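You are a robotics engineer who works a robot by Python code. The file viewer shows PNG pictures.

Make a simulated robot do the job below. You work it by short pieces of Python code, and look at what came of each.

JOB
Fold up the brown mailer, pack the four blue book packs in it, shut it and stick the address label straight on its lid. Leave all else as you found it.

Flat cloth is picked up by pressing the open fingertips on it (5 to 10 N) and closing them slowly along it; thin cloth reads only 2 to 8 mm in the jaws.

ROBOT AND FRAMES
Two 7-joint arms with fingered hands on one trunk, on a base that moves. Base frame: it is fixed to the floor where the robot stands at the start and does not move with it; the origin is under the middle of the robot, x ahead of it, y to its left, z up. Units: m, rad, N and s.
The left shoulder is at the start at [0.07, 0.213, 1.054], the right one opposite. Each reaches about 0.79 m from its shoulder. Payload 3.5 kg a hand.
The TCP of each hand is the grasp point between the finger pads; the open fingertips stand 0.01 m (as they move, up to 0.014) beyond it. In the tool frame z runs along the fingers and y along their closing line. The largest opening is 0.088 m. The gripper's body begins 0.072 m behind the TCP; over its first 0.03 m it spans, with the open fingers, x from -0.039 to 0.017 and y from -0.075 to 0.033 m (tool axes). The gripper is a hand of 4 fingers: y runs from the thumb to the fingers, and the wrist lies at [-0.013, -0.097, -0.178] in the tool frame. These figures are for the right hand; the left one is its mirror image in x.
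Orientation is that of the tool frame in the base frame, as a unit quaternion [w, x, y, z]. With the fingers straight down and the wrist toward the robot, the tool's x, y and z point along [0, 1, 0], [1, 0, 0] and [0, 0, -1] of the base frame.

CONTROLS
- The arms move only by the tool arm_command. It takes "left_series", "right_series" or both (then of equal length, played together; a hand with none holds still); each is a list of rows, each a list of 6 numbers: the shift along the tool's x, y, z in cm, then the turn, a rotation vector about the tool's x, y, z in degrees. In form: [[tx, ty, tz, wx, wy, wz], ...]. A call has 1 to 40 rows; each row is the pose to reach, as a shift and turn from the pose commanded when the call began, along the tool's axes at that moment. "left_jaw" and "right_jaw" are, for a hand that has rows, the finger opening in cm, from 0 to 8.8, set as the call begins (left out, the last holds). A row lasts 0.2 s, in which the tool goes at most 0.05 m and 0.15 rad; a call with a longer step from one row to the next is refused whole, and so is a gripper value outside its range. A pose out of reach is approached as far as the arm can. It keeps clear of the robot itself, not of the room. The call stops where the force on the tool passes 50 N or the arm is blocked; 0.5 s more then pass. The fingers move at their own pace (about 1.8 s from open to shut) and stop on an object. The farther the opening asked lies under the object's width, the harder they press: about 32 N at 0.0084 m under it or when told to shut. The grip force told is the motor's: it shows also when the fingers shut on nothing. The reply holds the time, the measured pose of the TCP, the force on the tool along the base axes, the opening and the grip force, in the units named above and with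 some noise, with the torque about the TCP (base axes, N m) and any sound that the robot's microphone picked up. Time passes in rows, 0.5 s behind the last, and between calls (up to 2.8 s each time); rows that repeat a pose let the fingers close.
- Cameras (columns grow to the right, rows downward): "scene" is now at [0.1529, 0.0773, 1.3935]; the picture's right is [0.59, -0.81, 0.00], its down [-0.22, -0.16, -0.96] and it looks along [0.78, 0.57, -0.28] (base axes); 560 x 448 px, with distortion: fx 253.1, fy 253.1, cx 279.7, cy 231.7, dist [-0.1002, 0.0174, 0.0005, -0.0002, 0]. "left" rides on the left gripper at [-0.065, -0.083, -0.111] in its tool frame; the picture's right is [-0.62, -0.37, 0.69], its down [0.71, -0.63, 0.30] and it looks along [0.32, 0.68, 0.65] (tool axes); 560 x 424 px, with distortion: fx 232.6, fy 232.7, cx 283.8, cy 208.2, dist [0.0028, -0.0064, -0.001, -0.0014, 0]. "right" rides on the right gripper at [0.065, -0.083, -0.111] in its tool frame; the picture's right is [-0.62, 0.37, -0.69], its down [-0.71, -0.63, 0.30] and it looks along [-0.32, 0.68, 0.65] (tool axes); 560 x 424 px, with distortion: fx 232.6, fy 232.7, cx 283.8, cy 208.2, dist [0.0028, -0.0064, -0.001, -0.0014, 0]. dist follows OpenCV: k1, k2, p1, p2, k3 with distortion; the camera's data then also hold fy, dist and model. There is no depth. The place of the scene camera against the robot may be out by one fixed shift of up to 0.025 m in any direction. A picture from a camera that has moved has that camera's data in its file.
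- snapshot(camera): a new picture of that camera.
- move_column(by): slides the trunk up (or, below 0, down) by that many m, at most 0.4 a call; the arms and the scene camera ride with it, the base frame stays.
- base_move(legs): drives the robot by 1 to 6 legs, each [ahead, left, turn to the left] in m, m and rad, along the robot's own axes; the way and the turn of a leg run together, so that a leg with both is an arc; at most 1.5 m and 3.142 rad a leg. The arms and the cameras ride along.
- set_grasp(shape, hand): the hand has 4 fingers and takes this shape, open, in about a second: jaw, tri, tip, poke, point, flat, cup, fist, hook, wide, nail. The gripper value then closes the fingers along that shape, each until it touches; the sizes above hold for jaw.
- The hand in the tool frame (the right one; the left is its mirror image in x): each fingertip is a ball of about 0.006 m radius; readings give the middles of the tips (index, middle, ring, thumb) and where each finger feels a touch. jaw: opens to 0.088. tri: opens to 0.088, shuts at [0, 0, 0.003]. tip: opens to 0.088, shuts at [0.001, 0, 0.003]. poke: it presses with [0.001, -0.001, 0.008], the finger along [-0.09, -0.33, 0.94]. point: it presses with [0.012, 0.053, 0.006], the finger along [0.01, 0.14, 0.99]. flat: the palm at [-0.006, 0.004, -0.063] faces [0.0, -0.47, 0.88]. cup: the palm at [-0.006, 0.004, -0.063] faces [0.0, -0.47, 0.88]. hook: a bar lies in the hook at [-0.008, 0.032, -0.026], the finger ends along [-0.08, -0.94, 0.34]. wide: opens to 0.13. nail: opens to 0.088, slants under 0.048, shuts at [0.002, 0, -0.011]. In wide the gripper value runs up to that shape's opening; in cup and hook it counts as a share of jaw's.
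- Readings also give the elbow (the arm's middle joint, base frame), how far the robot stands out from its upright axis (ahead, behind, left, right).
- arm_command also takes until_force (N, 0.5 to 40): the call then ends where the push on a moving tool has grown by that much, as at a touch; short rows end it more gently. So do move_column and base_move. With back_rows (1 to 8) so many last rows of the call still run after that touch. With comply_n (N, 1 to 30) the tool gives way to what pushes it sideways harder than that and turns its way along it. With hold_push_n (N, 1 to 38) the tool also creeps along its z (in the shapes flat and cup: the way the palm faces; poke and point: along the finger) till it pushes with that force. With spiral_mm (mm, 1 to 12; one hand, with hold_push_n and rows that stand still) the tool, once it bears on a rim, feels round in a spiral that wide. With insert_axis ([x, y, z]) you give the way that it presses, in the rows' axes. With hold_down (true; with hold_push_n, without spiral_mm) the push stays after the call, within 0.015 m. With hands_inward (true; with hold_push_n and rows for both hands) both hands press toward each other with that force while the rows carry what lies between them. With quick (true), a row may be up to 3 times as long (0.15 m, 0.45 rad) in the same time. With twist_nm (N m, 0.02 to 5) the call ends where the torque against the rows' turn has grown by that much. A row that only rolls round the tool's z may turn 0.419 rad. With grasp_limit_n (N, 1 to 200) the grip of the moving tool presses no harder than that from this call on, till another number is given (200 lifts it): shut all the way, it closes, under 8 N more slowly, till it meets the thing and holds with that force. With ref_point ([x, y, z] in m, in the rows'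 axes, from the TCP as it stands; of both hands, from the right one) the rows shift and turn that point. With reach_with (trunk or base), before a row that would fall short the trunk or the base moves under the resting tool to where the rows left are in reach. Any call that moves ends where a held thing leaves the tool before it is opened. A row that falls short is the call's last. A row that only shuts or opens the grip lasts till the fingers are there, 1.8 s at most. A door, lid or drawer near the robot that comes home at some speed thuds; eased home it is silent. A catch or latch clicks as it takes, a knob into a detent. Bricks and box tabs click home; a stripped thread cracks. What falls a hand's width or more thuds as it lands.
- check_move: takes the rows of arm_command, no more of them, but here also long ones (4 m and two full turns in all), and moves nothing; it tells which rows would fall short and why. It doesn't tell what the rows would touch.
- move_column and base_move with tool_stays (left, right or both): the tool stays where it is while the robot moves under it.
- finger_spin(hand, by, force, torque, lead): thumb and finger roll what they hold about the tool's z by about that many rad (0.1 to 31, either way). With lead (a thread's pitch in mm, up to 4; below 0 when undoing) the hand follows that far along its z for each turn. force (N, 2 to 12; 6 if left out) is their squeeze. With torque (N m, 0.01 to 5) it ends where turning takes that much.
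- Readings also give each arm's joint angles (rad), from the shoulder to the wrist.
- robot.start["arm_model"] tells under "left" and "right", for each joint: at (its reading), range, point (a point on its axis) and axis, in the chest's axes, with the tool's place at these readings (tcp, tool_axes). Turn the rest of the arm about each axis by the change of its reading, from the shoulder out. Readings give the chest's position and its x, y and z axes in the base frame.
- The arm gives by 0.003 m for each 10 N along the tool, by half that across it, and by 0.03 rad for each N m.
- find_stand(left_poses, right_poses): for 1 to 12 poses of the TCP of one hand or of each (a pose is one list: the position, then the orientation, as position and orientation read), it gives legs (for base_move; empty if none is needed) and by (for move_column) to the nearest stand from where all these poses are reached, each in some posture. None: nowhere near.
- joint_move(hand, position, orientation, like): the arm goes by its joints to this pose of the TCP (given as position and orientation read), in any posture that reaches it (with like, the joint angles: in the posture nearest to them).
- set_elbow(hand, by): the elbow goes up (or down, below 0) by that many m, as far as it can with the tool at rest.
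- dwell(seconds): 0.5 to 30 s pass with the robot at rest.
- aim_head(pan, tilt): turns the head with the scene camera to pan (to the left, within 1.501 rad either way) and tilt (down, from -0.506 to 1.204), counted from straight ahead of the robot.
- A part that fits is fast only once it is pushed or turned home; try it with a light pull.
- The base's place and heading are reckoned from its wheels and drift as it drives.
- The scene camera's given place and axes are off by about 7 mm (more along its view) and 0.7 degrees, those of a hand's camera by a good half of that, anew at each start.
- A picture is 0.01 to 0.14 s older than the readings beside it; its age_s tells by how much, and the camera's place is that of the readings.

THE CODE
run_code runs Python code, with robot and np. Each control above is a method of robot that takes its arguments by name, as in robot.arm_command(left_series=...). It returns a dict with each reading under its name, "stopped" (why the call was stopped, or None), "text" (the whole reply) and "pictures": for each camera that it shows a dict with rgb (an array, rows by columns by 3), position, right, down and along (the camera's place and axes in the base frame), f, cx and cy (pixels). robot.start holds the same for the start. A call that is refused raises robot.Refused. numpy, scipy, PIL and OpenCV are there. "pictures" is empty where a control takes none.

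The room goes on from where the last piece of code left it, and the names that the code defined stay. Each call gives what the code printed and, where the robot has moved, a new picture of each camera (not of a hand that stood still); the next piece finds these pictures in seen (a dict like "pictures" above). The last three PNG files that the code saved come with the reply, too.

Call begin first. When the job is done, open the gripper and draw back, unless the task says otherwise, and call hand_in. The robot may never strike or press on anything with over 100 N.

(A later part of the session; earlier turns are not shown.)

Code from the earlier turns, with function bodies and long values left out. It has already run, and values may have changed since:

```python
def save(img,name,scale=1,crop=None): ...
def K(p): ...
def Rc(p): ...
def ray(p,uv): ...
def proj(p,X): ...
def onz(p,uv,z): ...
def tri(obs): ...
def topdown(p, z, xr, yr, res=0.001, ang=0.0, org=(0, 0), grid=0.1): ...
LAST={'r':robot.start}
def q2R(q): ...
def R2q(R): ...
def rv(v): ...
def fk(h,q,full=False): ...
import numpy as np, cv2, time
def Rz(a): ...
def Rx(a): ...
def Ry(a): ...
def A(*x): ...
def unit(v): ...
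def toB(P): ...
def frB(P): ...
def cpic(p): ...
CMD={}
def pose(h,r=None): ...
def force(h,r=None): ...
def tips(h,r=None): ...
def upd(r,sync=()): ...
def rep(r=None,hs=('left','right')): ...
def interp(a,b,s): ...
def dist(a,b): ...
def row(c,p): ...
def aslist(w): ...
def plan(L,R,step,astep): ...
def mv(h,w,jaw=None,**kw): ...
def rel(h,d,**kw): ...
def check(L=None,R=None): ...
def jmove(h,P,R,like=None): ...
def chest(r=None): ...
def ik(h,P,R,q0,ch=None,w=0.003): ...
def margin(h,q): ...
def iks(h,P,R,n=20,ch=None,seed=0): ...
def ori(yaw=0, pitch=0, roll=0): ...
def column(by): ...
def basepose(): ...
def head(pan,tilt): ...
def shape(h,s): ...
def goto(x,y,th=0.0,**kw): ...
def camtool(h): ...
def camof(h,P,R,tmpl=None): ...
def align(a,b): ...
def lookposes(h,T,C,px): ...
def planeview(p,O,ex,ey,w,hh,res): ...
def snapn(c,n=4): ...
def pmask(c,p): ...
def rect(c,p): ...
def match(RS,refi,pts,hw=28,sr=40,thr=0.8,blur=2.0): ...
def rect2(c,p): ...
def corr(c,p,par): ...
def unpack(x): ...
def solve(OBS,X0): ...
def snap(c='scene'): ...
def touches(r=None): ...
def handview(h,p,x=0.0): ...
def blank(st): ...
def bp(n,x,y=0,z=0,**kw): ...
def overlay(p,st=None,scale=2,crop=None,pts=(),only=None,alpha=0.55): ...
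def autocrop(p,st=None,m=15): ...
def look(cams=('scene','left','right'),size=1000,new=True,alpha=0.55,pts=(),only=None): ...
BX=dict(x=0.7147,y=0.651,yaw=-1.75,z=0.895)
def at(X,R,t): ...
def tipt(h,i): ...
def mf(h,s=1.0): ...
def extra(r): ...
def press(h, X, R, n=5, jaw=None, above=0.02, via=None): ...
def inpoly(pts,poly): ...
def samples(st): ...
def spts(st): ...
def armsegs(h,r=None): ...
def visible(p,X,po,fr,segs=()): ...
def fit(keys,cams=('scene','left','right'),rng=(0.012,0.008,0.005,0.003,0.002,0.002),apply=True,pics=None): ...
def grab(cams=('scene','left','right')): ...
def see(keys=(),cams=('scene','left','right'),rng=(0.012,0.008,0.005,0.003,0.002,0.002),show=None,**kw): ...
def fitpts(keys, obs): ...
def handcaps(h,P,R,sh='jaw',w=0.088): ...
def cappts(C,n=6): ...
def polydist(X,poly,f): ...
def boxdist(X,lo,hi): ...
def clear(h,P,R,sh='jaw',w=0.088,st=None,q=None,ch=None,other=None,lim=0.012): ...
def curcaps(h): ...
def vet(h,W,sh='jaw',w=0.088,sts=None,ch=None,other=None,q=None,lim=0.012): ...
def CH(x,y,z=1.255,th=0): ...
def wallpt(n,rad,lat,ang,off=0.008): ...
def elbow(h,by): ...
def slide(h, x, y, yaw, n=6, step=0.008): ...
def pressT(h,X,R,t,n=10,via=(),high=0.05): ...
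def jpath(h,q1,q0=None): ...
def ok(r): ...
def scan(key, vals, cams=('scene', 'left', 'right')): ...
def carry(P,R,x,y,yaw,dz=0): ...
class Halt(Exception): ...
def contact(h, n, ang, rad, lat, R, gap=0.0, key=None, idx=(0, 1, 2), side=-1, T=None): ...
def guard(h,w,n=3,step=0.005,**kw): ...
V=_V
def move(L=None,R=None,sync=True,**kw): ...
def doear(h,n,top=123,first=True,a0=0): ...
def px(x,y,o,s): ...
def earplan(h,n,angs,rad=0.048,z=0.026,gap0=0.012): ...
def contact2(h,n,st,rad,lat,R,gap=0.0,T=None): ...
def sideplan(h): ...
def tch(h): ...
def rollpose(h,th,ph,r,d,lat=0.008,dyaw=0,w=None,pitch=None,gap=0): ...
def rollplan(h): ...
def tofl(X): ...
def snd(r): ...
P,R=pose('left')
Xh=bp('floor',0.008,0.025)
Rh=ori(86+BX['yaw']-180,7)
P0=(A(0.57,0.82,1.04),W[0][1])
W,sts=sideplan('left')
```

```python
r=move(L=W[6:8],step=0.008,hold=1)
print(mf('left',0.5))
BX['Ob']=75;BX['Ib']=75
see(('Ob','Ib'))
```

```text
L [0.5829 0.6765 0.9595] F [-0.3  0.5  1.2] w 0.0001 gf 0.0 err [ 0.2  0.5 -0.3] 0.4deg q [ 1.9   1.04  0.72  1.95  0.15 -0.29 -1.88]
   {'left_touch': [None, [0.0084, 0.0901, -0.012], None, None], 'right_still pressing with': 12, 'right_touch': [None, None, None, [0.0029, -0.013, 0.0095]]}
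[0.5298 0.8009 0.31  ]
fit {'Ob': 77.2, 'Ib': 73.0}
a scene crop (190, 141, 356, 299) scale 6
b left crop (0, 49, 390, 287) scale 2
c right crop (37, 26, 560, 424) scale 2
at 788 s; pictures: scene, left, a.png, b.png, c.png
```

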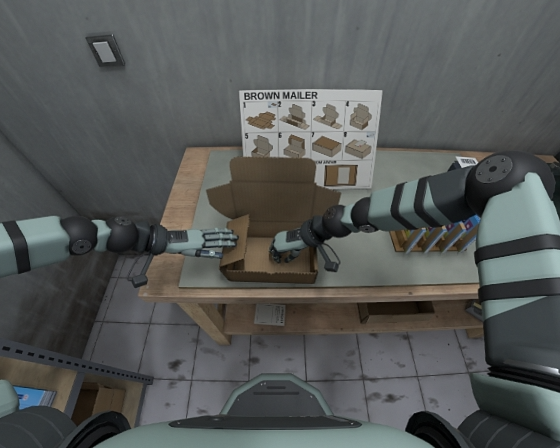

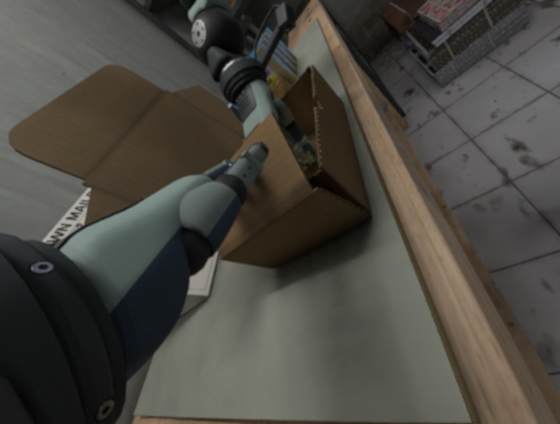

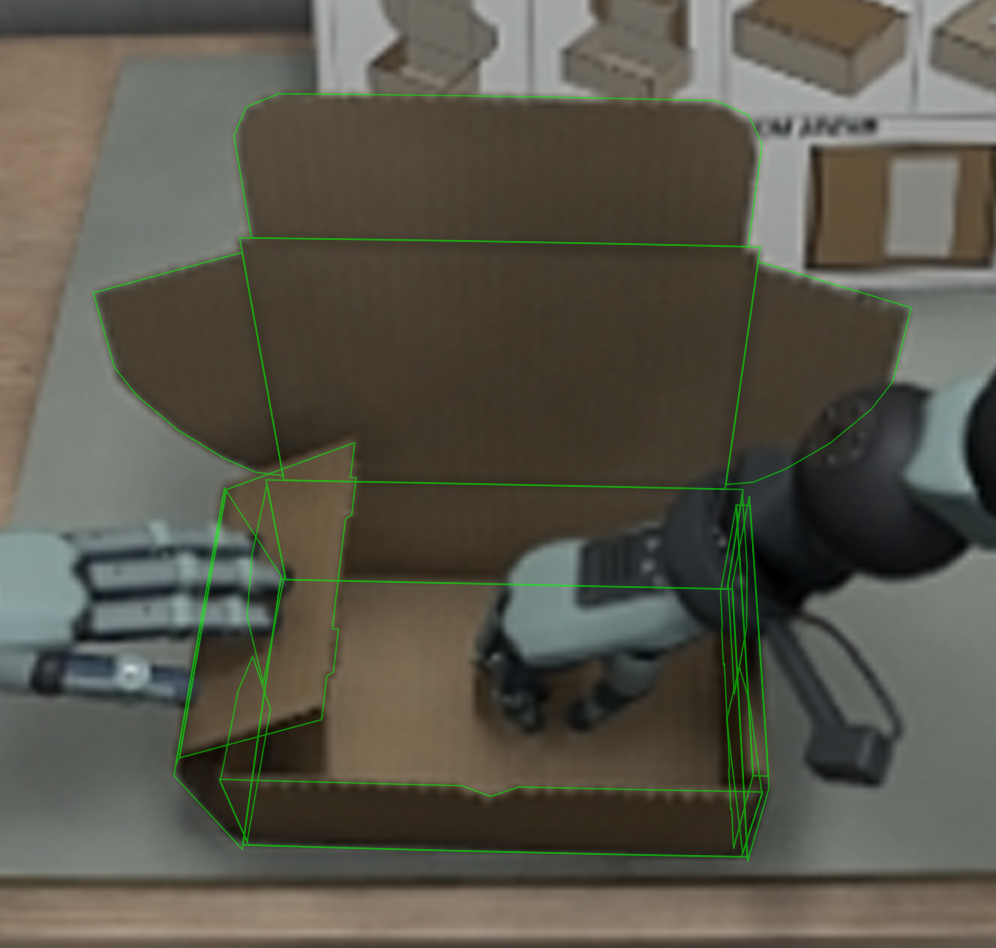

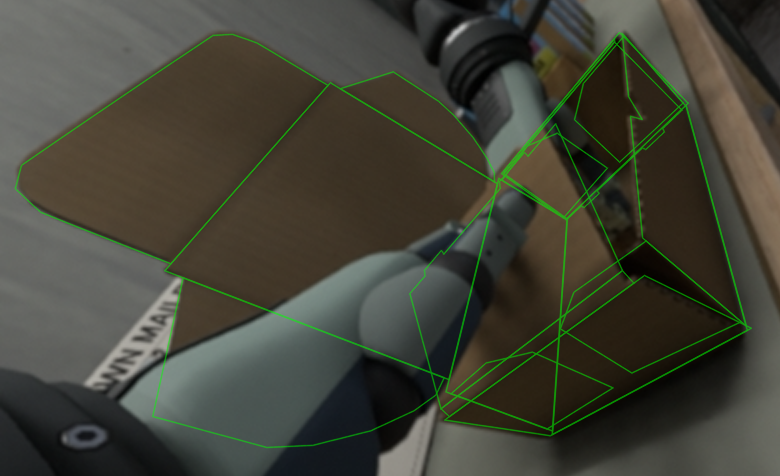

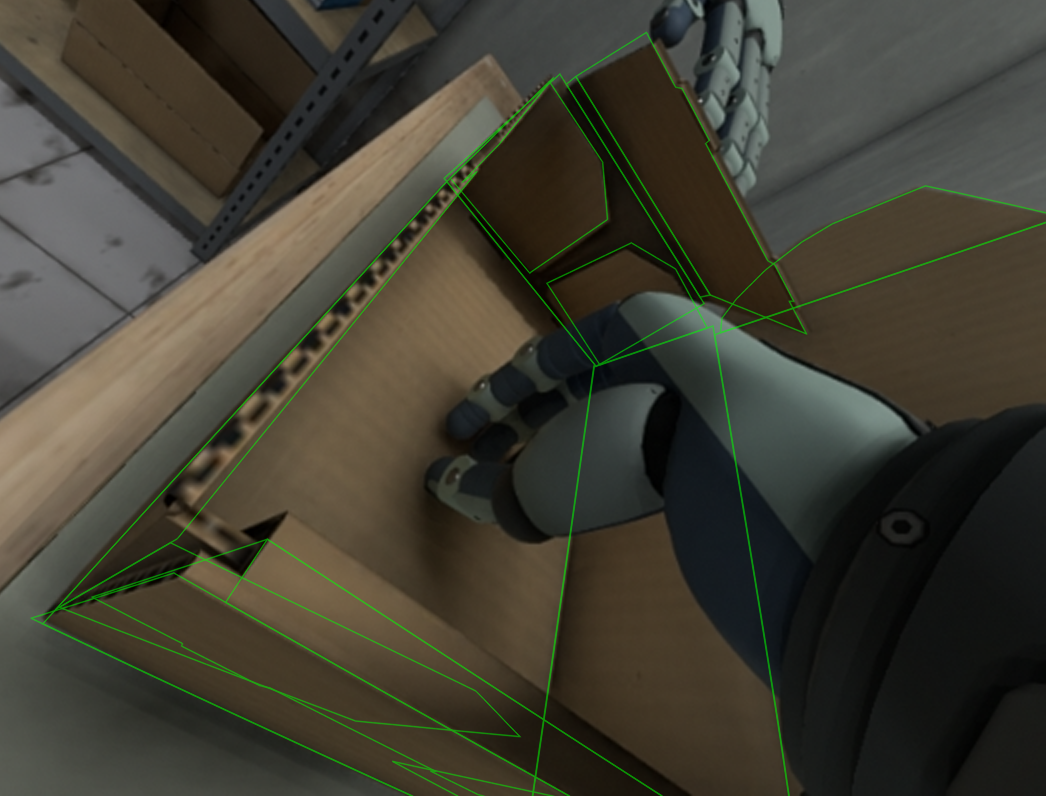

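```python
r=move(L=[(W[5][0]+A(0,0.01,0.01),W[5][1]),(A(0.575,0.81,1.0),ori(-72,28))],step=0.02,hold=1)
shape('left','jaw')
r=move(L=(A(0.575,0.80,1.01),ori(-72,36)),lj=5.2,hold=1,grasp_limit_n=10)
BX['Ob']=42;BX['Ib']=50
see(('Ob','Ib'))
LP=rollplan('left')
for p,w,pi,st in LP: print(np.round(p[0],3), round(w,3), round(pi,1), st)
for p,w,pi,st in LP: vet('left',[p],'jaw',w=w,sts=[st],other=curcaps('right'),lim=0.004)
```

```text
L [0.5758 0.8084 0.9981] F [-0.2  0.1  0.2] w 0.0001 gf 0.0 err [ 0.8 -1.6 -1.9] 0.2deg q [ 2.05  1.39  0.61  1.7   0.18 -0.86 -2.1 ]
   {'right_still pressing with': 12, 'right_touch': [None, None, None, [0.0019, -0.0142, 0.0097]]}
L [0.5733 0.801  1.0096] F [0.2 0.4 0.4] w 0.0531 gf 0.1 err [-1.7  1.  -0.4] 0.2deg q [ 1.94  1.41  0.66  1.69 -0.04 -0.93 -2.01]
   {'right_still pressing with': 12, 'right_touch': [None, None, None, [0.0027, -0.0127, 0.0102]]}
fit {'Ob': 47.2, 'Ib': 45.3}
a scene crop (184, 141, 356, 298) scale 6
b left crop (192, 104, 427, 267) scale 4
c right crop (40, 0, 560, 424) scale 2
[0.605 0.716 0.962] 0.052 42 {'Ob': 47.18792120554825, 'Ib': 45.29856922825532}
[0.605 0.675 0.974] 0.052 43 {'Ob': 58, 'Ib': 62}
[0.607 0.638 0.978] 0.052 44 {'Ob': 73, 'Ib': 72}
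[0.609 0.607 0.972] 0.052 41.4 {'Ob': 90, 'Ib': 72}
[0.609 0.603 0.965] 0.053 29.2 {'Ob': 90, 'Ib': 90}
[0.609 0.601 0.956] 0.052 21.7 {'Ob': 90, 'Ib': 105}
[0.609 0.602 0.947] 0.047 15.6 {'Ob': 90, 'Ib': 120}
[0.609 0.605 0.939] 0.039 11.2 {'Ob': 90, 'Ib': 135}
[0.609 0.609 0.932] 0.03 8.5 {'Ob': 90, 'Ib': 150}
[0.609 0.613 0.927] 0.022 7.4 {'Ob': 90, 'Ib': 162}
[0.609 0.616 0.924] 0.015 6.1 {'Ob': 90, 'Ib': 172}
0 [0.605 0.716 0.962] ok [ 1.4  1.1  0.9  1.6 -0.5 -0.8 -1.9] m0.95 {}
0 [0.605 0.675 0.974] ok [ 1.5  1.1  0.9  1.6 -0.4 -0.8 -1.9] m0.91 {'idxT|Ib': -1, 'midT|Ib': 2}
0 [0.607 0.638 0.978] ok [ 1.4  1.   1.   1.6 -0.4 -0.8 -1.9] m0.96 {'idxT|Ib': 0, 'midT|Ib': 1}
0 [0.609 0.607 0.972] ok [ 1.4  0.8  1.   1.5 -0.3 -0.9 -1.9] m1.05 {'midT|Ib': 0, 'idxT|Ib': 0, 'thT|Ob': 1, 'rngT|Ib': 3}
0 [0.609 0.603 0.965] ok [ 1.6  0.8  0.9  1.6 -0.1 -0.8 -1.9] m0.95 {'midT|Ib': 0, 'idxT|Ib': 0, 'thT|Ob': 1, 'rngT|Ib': 3}
0 [0.609 0.601 0.956] ok [ 1.7  0.7  0.8  1.6 -0.  -0.7 -1.9] m0.91 {'thT|Ob': 0, 'midT|Ib': 0, 'idxT|Ib': 0, 'rngT|Ib': 3}
0 [0.609 0.602 0.947] ok [ 1.8  0.7  0.8  1.6  0.  -0.6 -1.9] m0.89 {'thT|Ob': 0, 'midT|Ib': 1, 'idxT|Ib': 1, 'rngT|Ib': 3}
0 [0.609 0.605 0.939] ok [ 1.8  0.6  0.8  1.6  0.1 -0.6 -1.9] m0.88 {'thT|Ob': 0, 'midT|Ib': 1, 'idxT|Ib': 1, 'rngT|Ib': 2}
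0 [0.609 0.609 0.932] ok [ 1.8  0.6  0.7  1.6  0.1 -0.5 -1.9] m0.88 {'thT|Ob': 0, 'midT|Ib': 1, 'idxT|Ib': 1, 'rngT|Ib': 2}
0 [0.609 0.613 0.927] ok [ 1.8  0.6  0.7  1.6  0.1 -0.5 -1.9] m0.89 {'thT|Ob': 0, 'midT|Ib': 1, 'rngT|Ib': 1, 'idxT|Ib': 1}
0 [0.609 0.616 0.924] ok [ 1.8  0.6  0.7  1.6  0.2 -0.5 -1.9] m0.89 {'thT|Ob': 0, 'midT|Ib': 0, 'rngT|Ib': 1, 'idxT|Ib': 1}
at 793 s; pictures: scene, left, a.png, b.png, c.png
```

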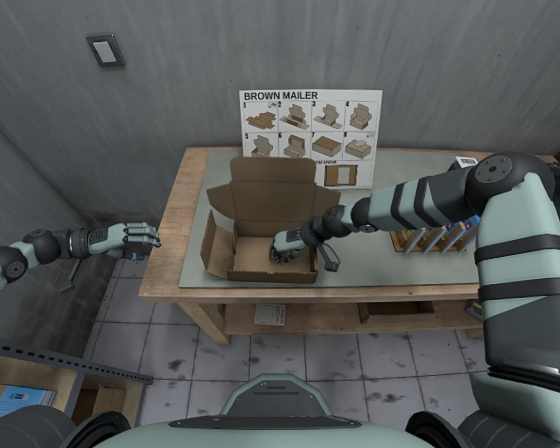

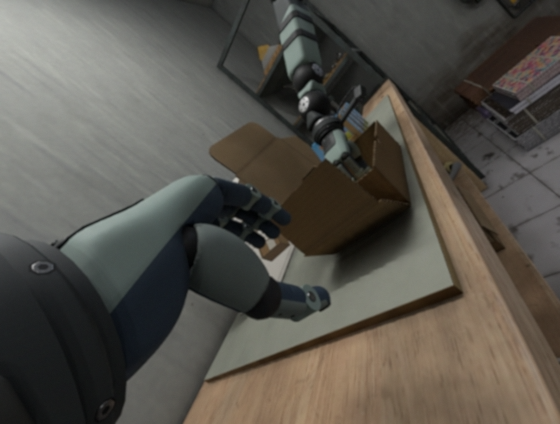

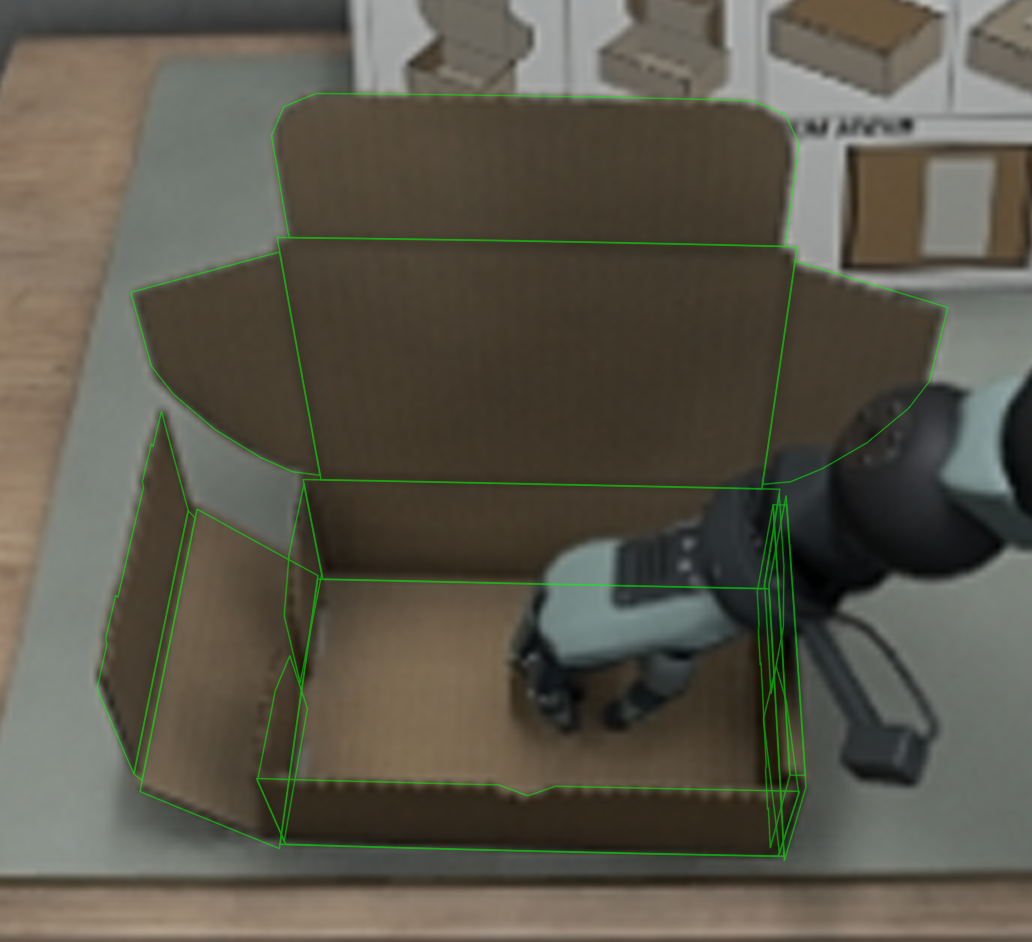

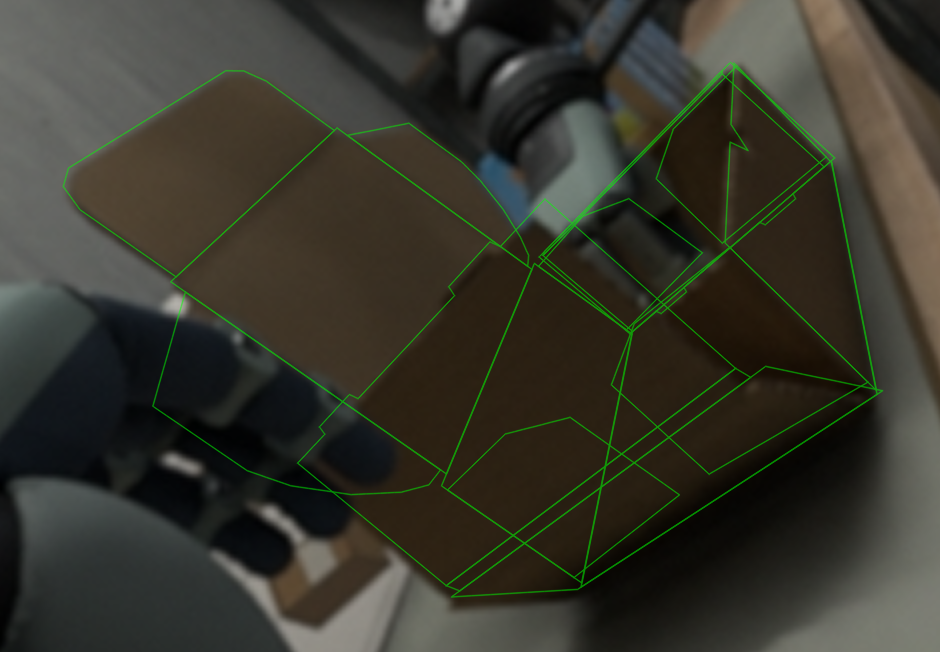

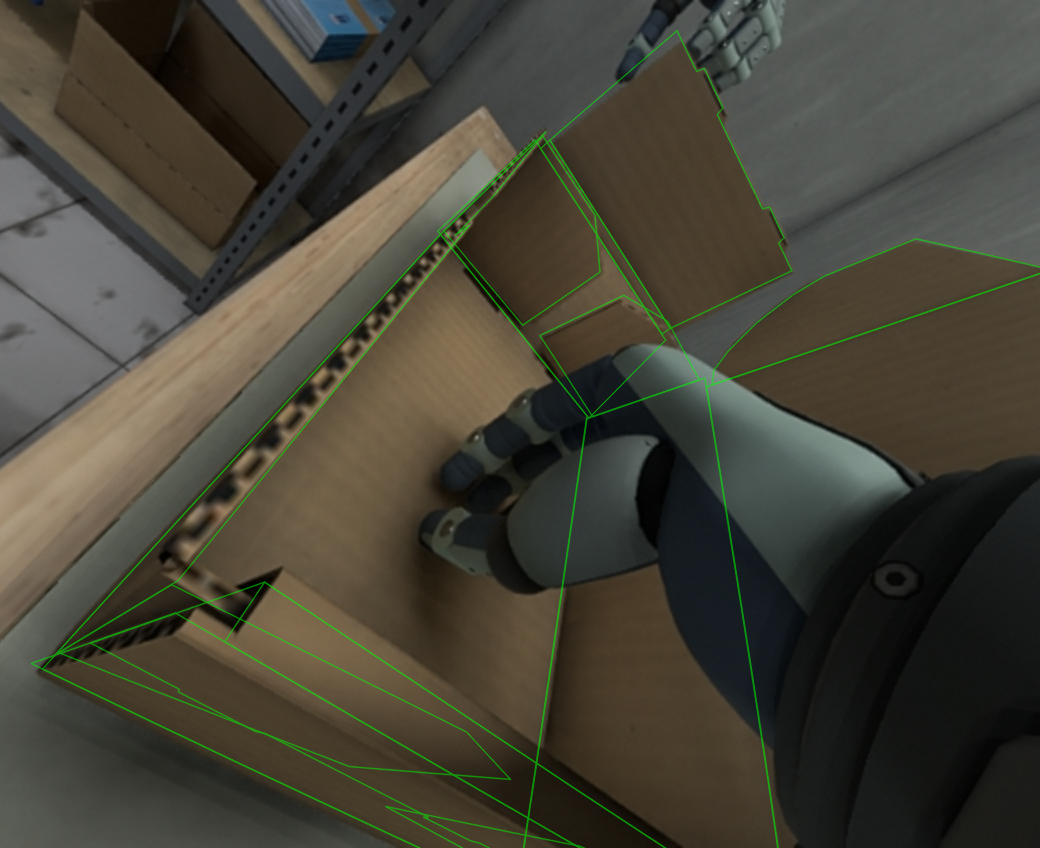

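```python
r=move(L=LP[0][0],step=0.03,hold=1)
r=move(L=[LP[1][0],LP[2][0]],step=0.012,hold=1)
r=move(L=LP[3][0],step=0.01,hold=1)
print(mf('left',0.5))
r=move(L=LP[4][0],step=0.006,astep=0.05,hold=1)
print(mf('left',0.5))
BX['Ob']=90;BX['Ib']=85
see(('Ob','Ib'))
```

```text
L [0.6061 0.7157 0.9627] F [-0.2 -0.5 -0.1] w 0.0533 gf 0.0 err [ 1.5 -0.1  0.3] 0.3deg q [ 1.44  1.13  0.92  1.57 -0.43 -0.81 -1.87]
   {'right_still pressing with': 12, 'right_touch': [None, None, None, [0.0024, -0.0135, 0.0092]]}
L [0.605  0.6376 0.9793] F [-0.8  1.1  0. ] w 0.0534 gf 0.1 err [-1.6 -0.2  1.7] 0.3deg q [ 1.46  0.96  0.93  1.58 -0.42 -0.82 -1.84]
   {'left_touch': [[-0.0085, 0.0336, 0.0107], None, None, None], 'right_still pressing with': 12, 'right_touch': [None, None, None, [0.003, -0.0126, 0.0099]]}
L [0.6083 0.6085 0.9735] F [-0.3  0.5  0.3] w 0.0537 gf 0.1 err [-0.9  1.1  1.6] 0.2deg q [ 1.48  0.82  0.92  1.49 -0.39 -0.89 -1.83]
   {'left_touch': [None, [0.0077, 0.0323, 0.0102], None, [-0.0001, -0.0294, 0.0067]], 'right_still pressing with': 12, 'right_touch': [None, None, None, [0.0031, -0.013, 0.0092]]}
[0.3947 1.0077 0.92  ]
L [0.6085 0.6036 0.9656] F [1.1 2.8 1.7] w 0.0528 gf 0.1 err [-0.5  0.7  1. ] 0.3deg q [ 1.68  0.77  0.78  1.59 -0.22 -0.73 -1.88]
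   {'left_touch': [None, [0.0086, 0.0304, 0.0099], None, [0.001, -0.0283, 0.0055]], 'right_still pressing with': 12, 'right_touch': [None, None, None, [0.0034, -0.013, 0.0097]]}
[0.5954 1.9076 1.8   ]
fit {'Ob': 88.7, 'Ib': 87.8}
a scene crop (190, 141, 356, 299) scale 6
b left crop (0, 126, 467, 407) scale 2
c right crop (38, 49, 560, 424) scale 2
at 801 s; pictures: scene, left, a.png, b.png, c.png
```

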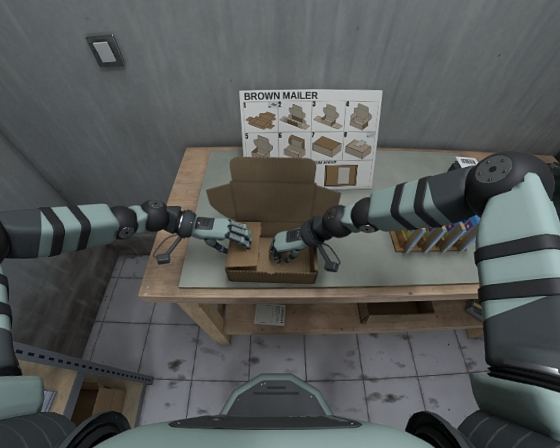

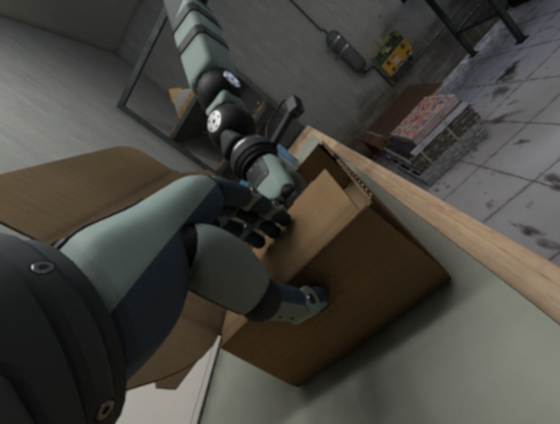

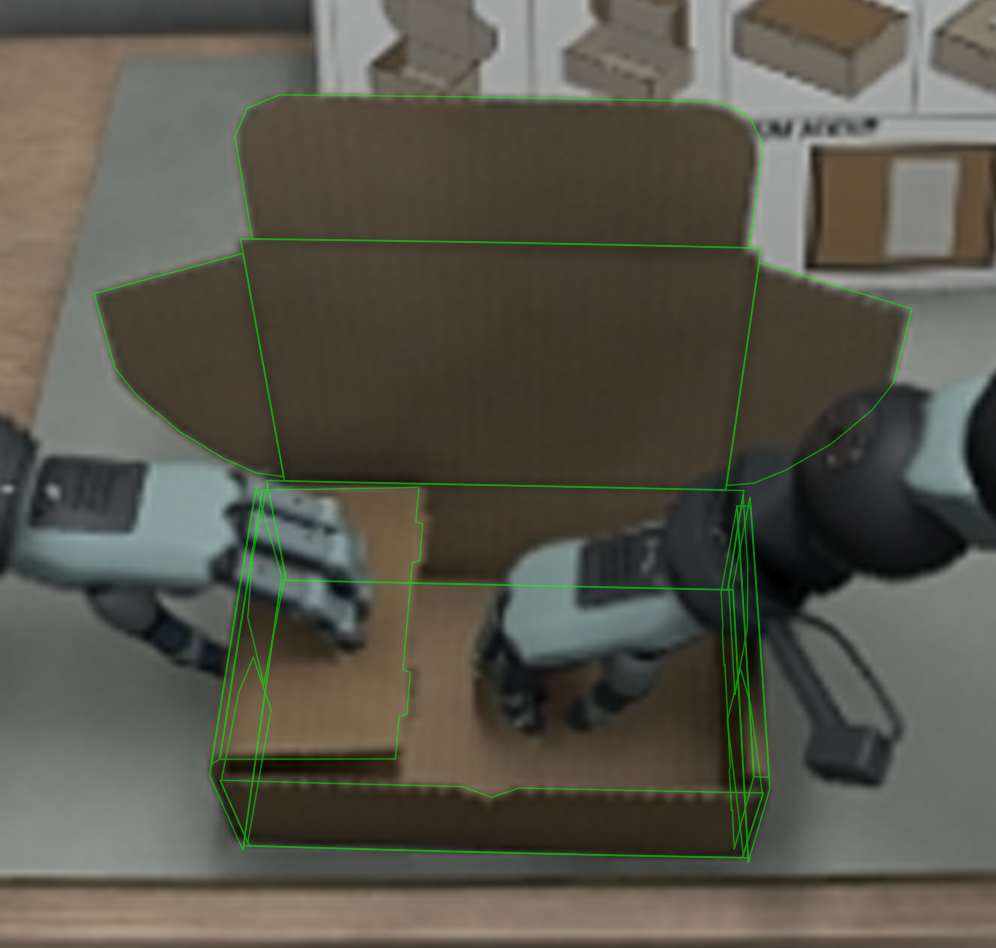

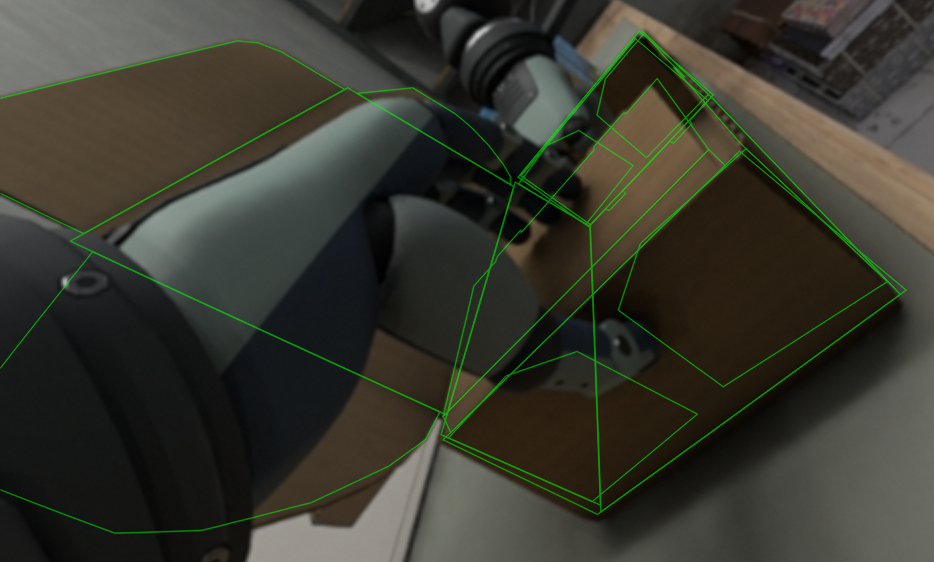

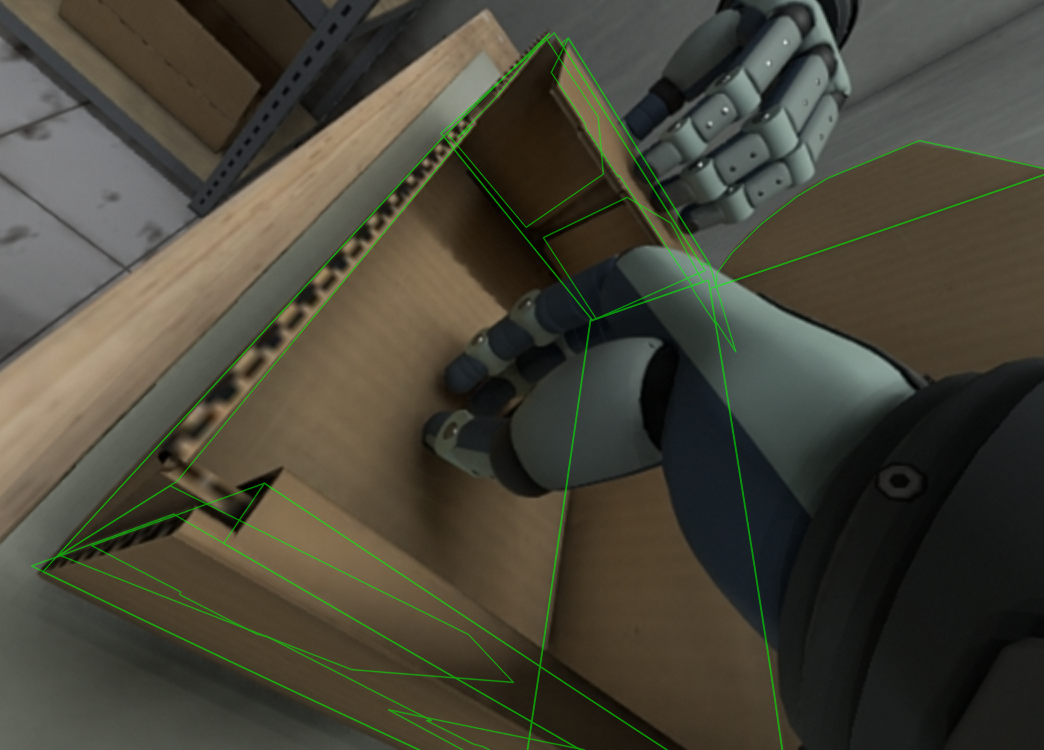

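```python
r=move(L=LP[5][0],step=0.006,astep=0.05,hold=1)
for i in (6,7,8,9):
    P,R=LP[i][0]
    r=move(L=(P+A(0,0,{6:0,7:0.0005,8:0.001,9:0.002}[i]),R),lj=round(LP[i][1]*100,1),step=0.005,astep=0.05,hold=1)
print(mf('left',0.5))
BX['Ob']=90;BX['Ib']=158
see(('Ob','Ib'))
```

```text
L [0.6084 0.6008 0.9564] F [0.2 0.7 2.1] w 0.0531 gf 0.2 err [-0.5 -0.2  0.7] 0.4deg q [ 1.76  0.71  0.72  1.62 -0.13 -0.65 -1.88]
   {'left_touch': [[-0.0051, 0.0292, 0.0081], [0.0088, 0.0321, 0.0094], None, [0.0, -0.0286, 0.0048]], 'right_still pressing with': 12, 'right_touch': [None, None, None, [0.0028, -0.0124, 0.0098]]}
L [0.6078 0.6035 0.949 ] F [-0.4  2.   3.8] w 0.042 gf 1.7 err [-1.2  1.5  2. ] 0.2deg q [ 1.79  0.67  0.72  1.64 -0.01 -0.59 -1.9 ]
   {'left_touch': [[-0.0046, 0.023, 0.0067], [0.0116, 0.0245, 0.0084], [0.0231, 0.02, 0.0036], [0.0001, -0.0246, 0.004]], 'right_still pressing with': 12, 'right_touch': [None, None, None, [0.0028, -0.0146, 0.0102]]}
L [0.6091 0.6066 0.9421] F [0.2 2.1 4. ] w 0.0386 gf 4.0 err [0.1 1.7 2.6] 0.2deg q [ 1.82  0.63  0.69  1.65  0.04 -0.55 -1.89]
   {'left_touch': [[-0.0053, 0.0204, 0.0055], [0.0107, 0.0215, 0.0077], [0.0229, 0.0179, 0.0038], [0.0005, -0.0201, 0.0028]], 'right_still pressing with': 12, 'right_touch': [None, None, None, [0.0033, -0.0133, 0.0097]]}
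L [0.6073 0.611  0.9337] F [0.5 3.3 3. ] w 0.0292 gf 5.1 err [-1.9  1.9  0.5] 0.2deg q [ 1.83  0.61  0.67  1.66  0.06 -0.52 -1.9 ]
   {'left_touch': [[-0.0049, 0.0144, 0.0049], [0.0104, 0.0151, 0.0044], [0.0235, 0.0143, 0.0017], [-0.0004, -0.016, 0.0027]], 'right_still pressing with': 12, 'right_touch': [None, None, None, [0.0033, -0.0145, 0.0097]]}
L [0.6078 0.6157 0.9299] F [-1.5  3.1  5.4] w 0.0234 gf 8.1 err [-1.5  2.8  0.7] 0.2deg q [ 1.83  0.6   0.66  1.65  0.07 -0.52 -1.9 ]
   {'left_touch': [[-0.0039, 0.0112, 0.0033], [0.0096, 0.011, 0.0033], None, [0.0001, -0.0109, 0.0012]], 'right_still pressing with': 12, 'right_touch': [None, None, None, [0.0036, -0.0139, 0.0101]]}
[-0.3576  2.9613  3.59  ]
fit {'Ob': 88.8, 'Ib': 156.8}
a scene crop (190, 142, 356, 299) scale 6
b left crop (0, 66, 412, 424) scale 2
c right crop (38, 50, 560, 424) scale 2
at 807 s; pictures: scene, left, a.png, b.png, c.png
```

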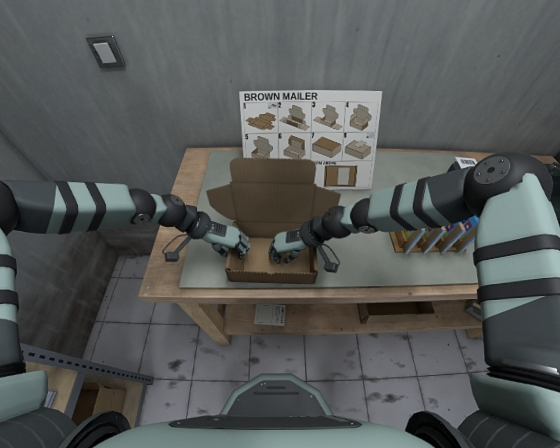

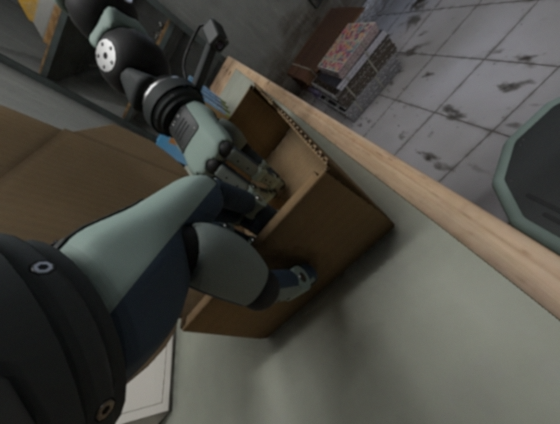

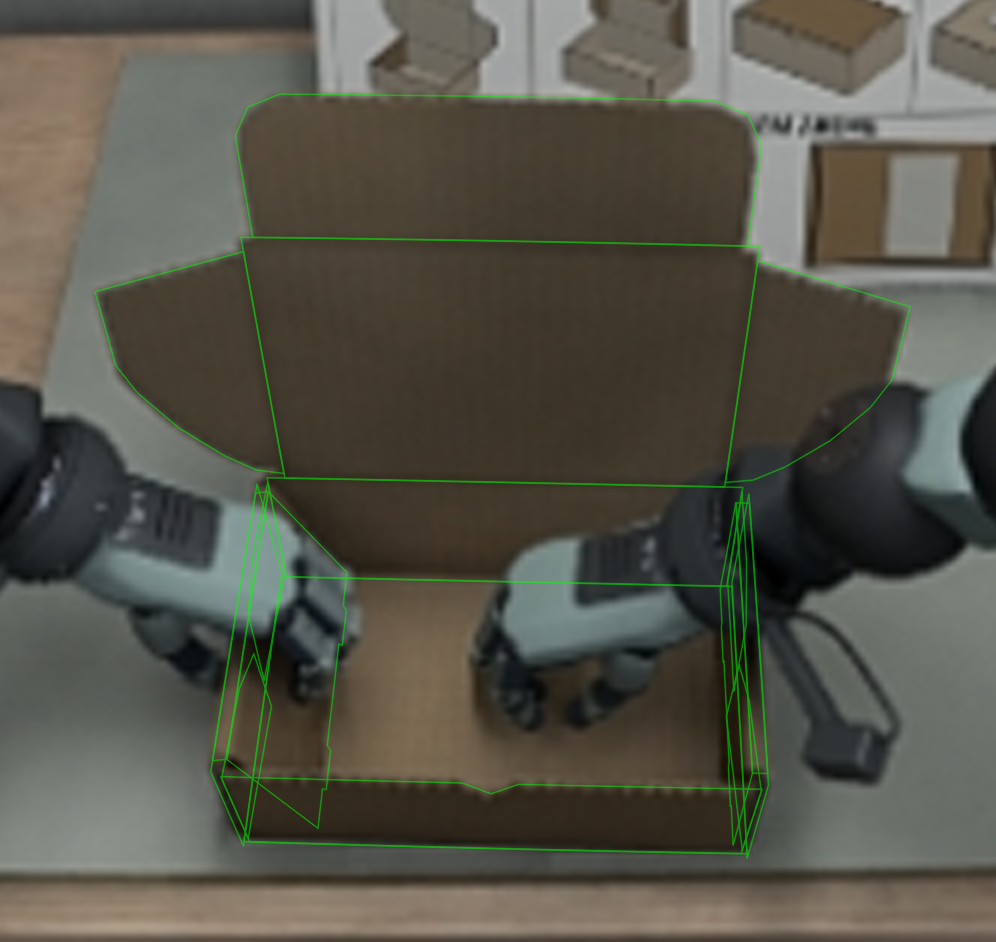

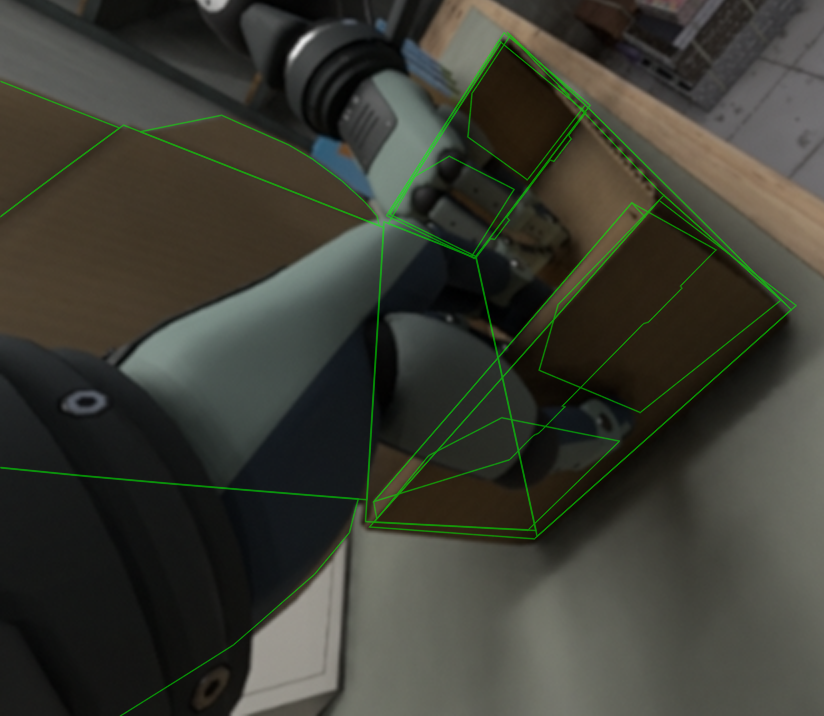

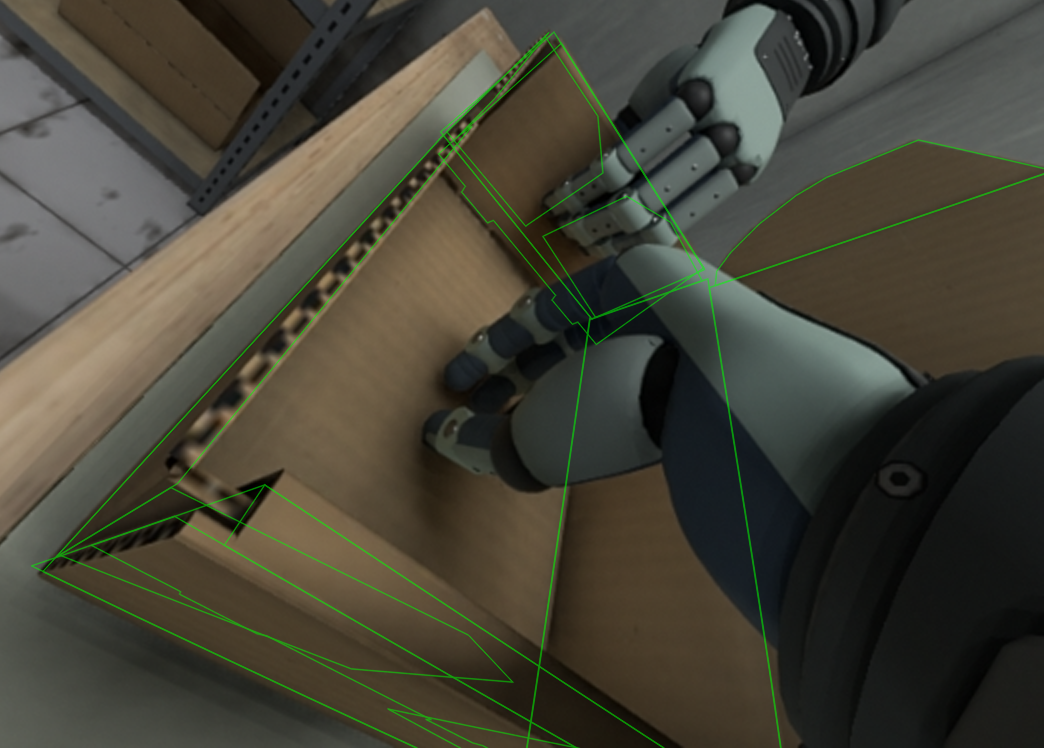

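```python
R=LP[10][0][1]
r=move(L=(A(0.609,0.618,0.9315),R),lj=0.0,hold=4,grasp_limit_n=22,sync=False); print(snd(r))
r=move(L=(A(0.609,0.621,0.932),R),lj=0.0,hold=5,grasp_limit_n=200,sync=False); print(snd(r))
print(mf('left',0.5)); print(snd(LAST['r']))
grab()
save(V['right']['rgb'],'right.png',6,crop=(210,50,370,230))
```

```text
L [0.6087 0.6166 0.9317] F [-1.1 -1.8 -0.4] w 0.0163 gf 22.4 err [-0.3 -1.4  0.2] 0.1deg q [ 1.85  0.6   0.65  1.66  0.08 -0.51 -1.9 ]
   {'left_touch': [[-0.0043, 0.0113, 0.0039], [0.0092, 0.0115, 0.0027], [0.0233, 0.0102, 0.0007], [0.0001, -0.0103, 0.0019]], 'right_still pressing with': 12, 'right_touch': [None, None, None, [0.0035, -0.0129, 0.0091]]}
[]
L [0.6096 0.6223 0.9309] F [ 1.9 -0.8  0.5] w 0.0111 gf 31.8 err [ 0.6  1.3 -1.1] 0.2deg q [ 1.86  0.6   0.65  1.66  0.08 -0.52 -1.9 ]
   {'left_touch': [[-0.0061, 0.0074, 0.0027], [0.0079, 0.0073, 0.0027], [0.0228, 0.0069, -0.0018], [-0.0011, -0.0081, 0.0019]], 'right_still pressing with': 12, 'right_touch': [None, None, None, [0.0028, -0.0135, 0.0093]]}
[]
[ 0.5895  1.9656 -0.24  ]
[]
at 811 s; pictures: scene, left, right.png
```

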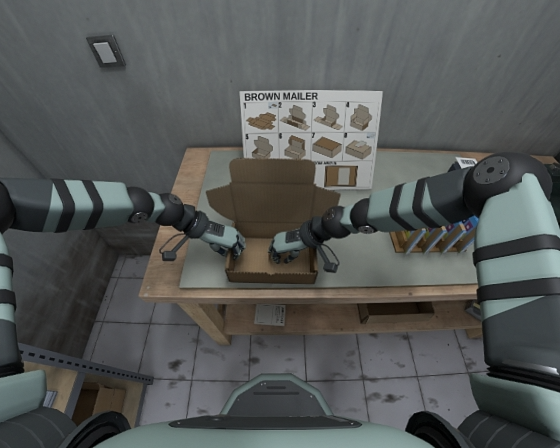

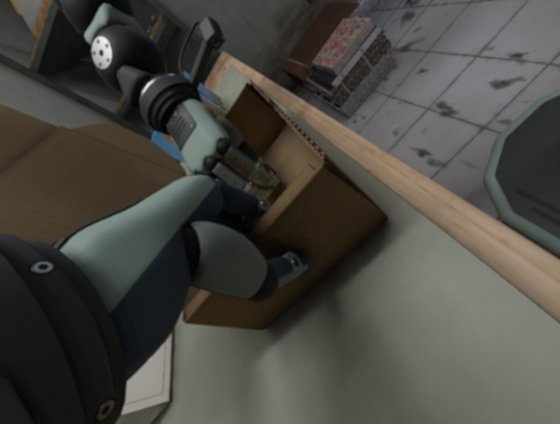

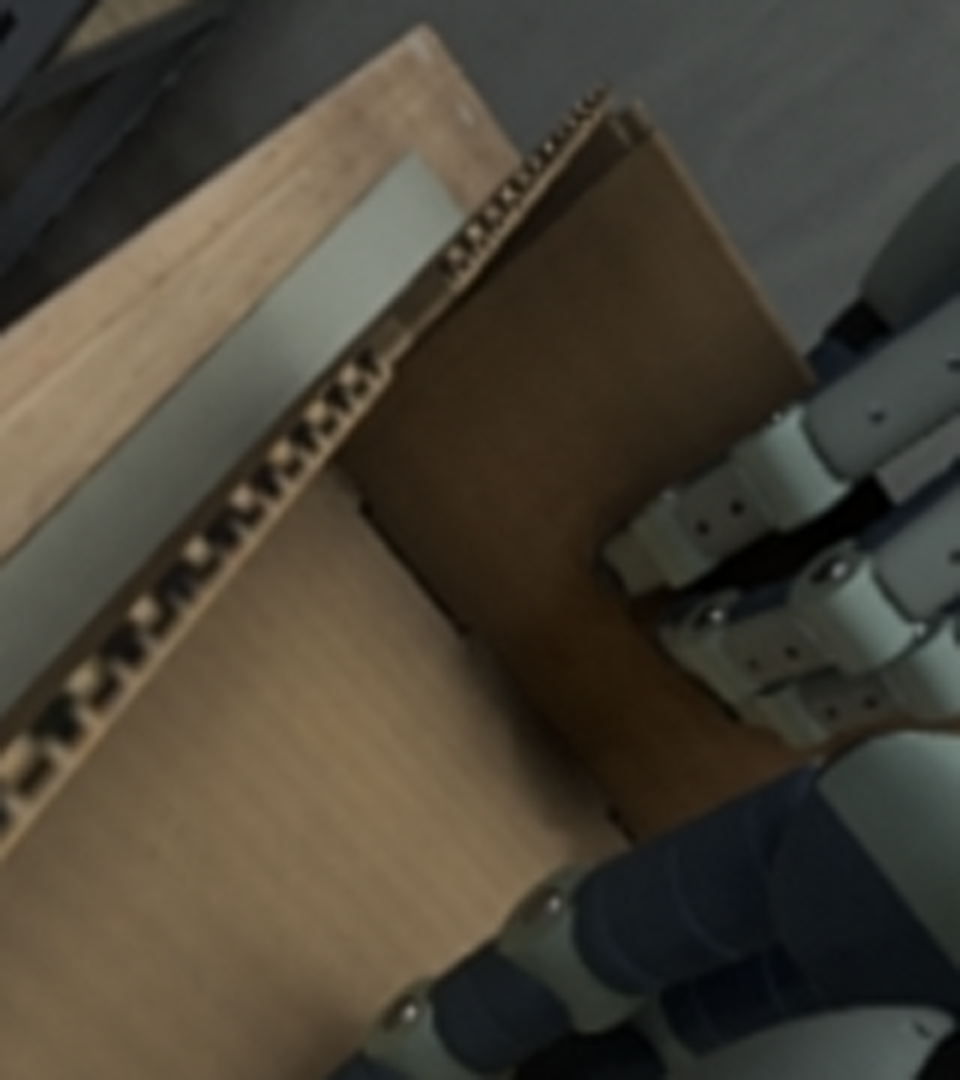

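```python
print(LAST['r']['left_grip_width'])
r=move(L=CMD['left'],lj=2.0,hold=3,sync=False); print(snd(r))
print(mf('left',0.5)); print(snd(LAST['r']))
grab()
save(V['right']['rgb'],'right.png',6,crop=(210,50,370,230))
```

```text
0.0073
L [0.6087 0.6208 0.9328] F [-0.6 -0.4  0.2] w 0.0191 gf 0.0 err [-0.3 -0.2  0.8] 0.2deg q [ 1.86  0.6   0.65  1.66  0.08 -0.52 -1.9 ]
   {'right_still pressing with': 12, 'right_touch': [None, None, None, [0.0031, -0.0129, 0.0102]], 'heard': 'click, click, click, click'}
['heard: click, click, click, click']
[-0.2614 -0.2751 -0.05  ]
[]
at 813 s; pictures: scene, left, right.png
```

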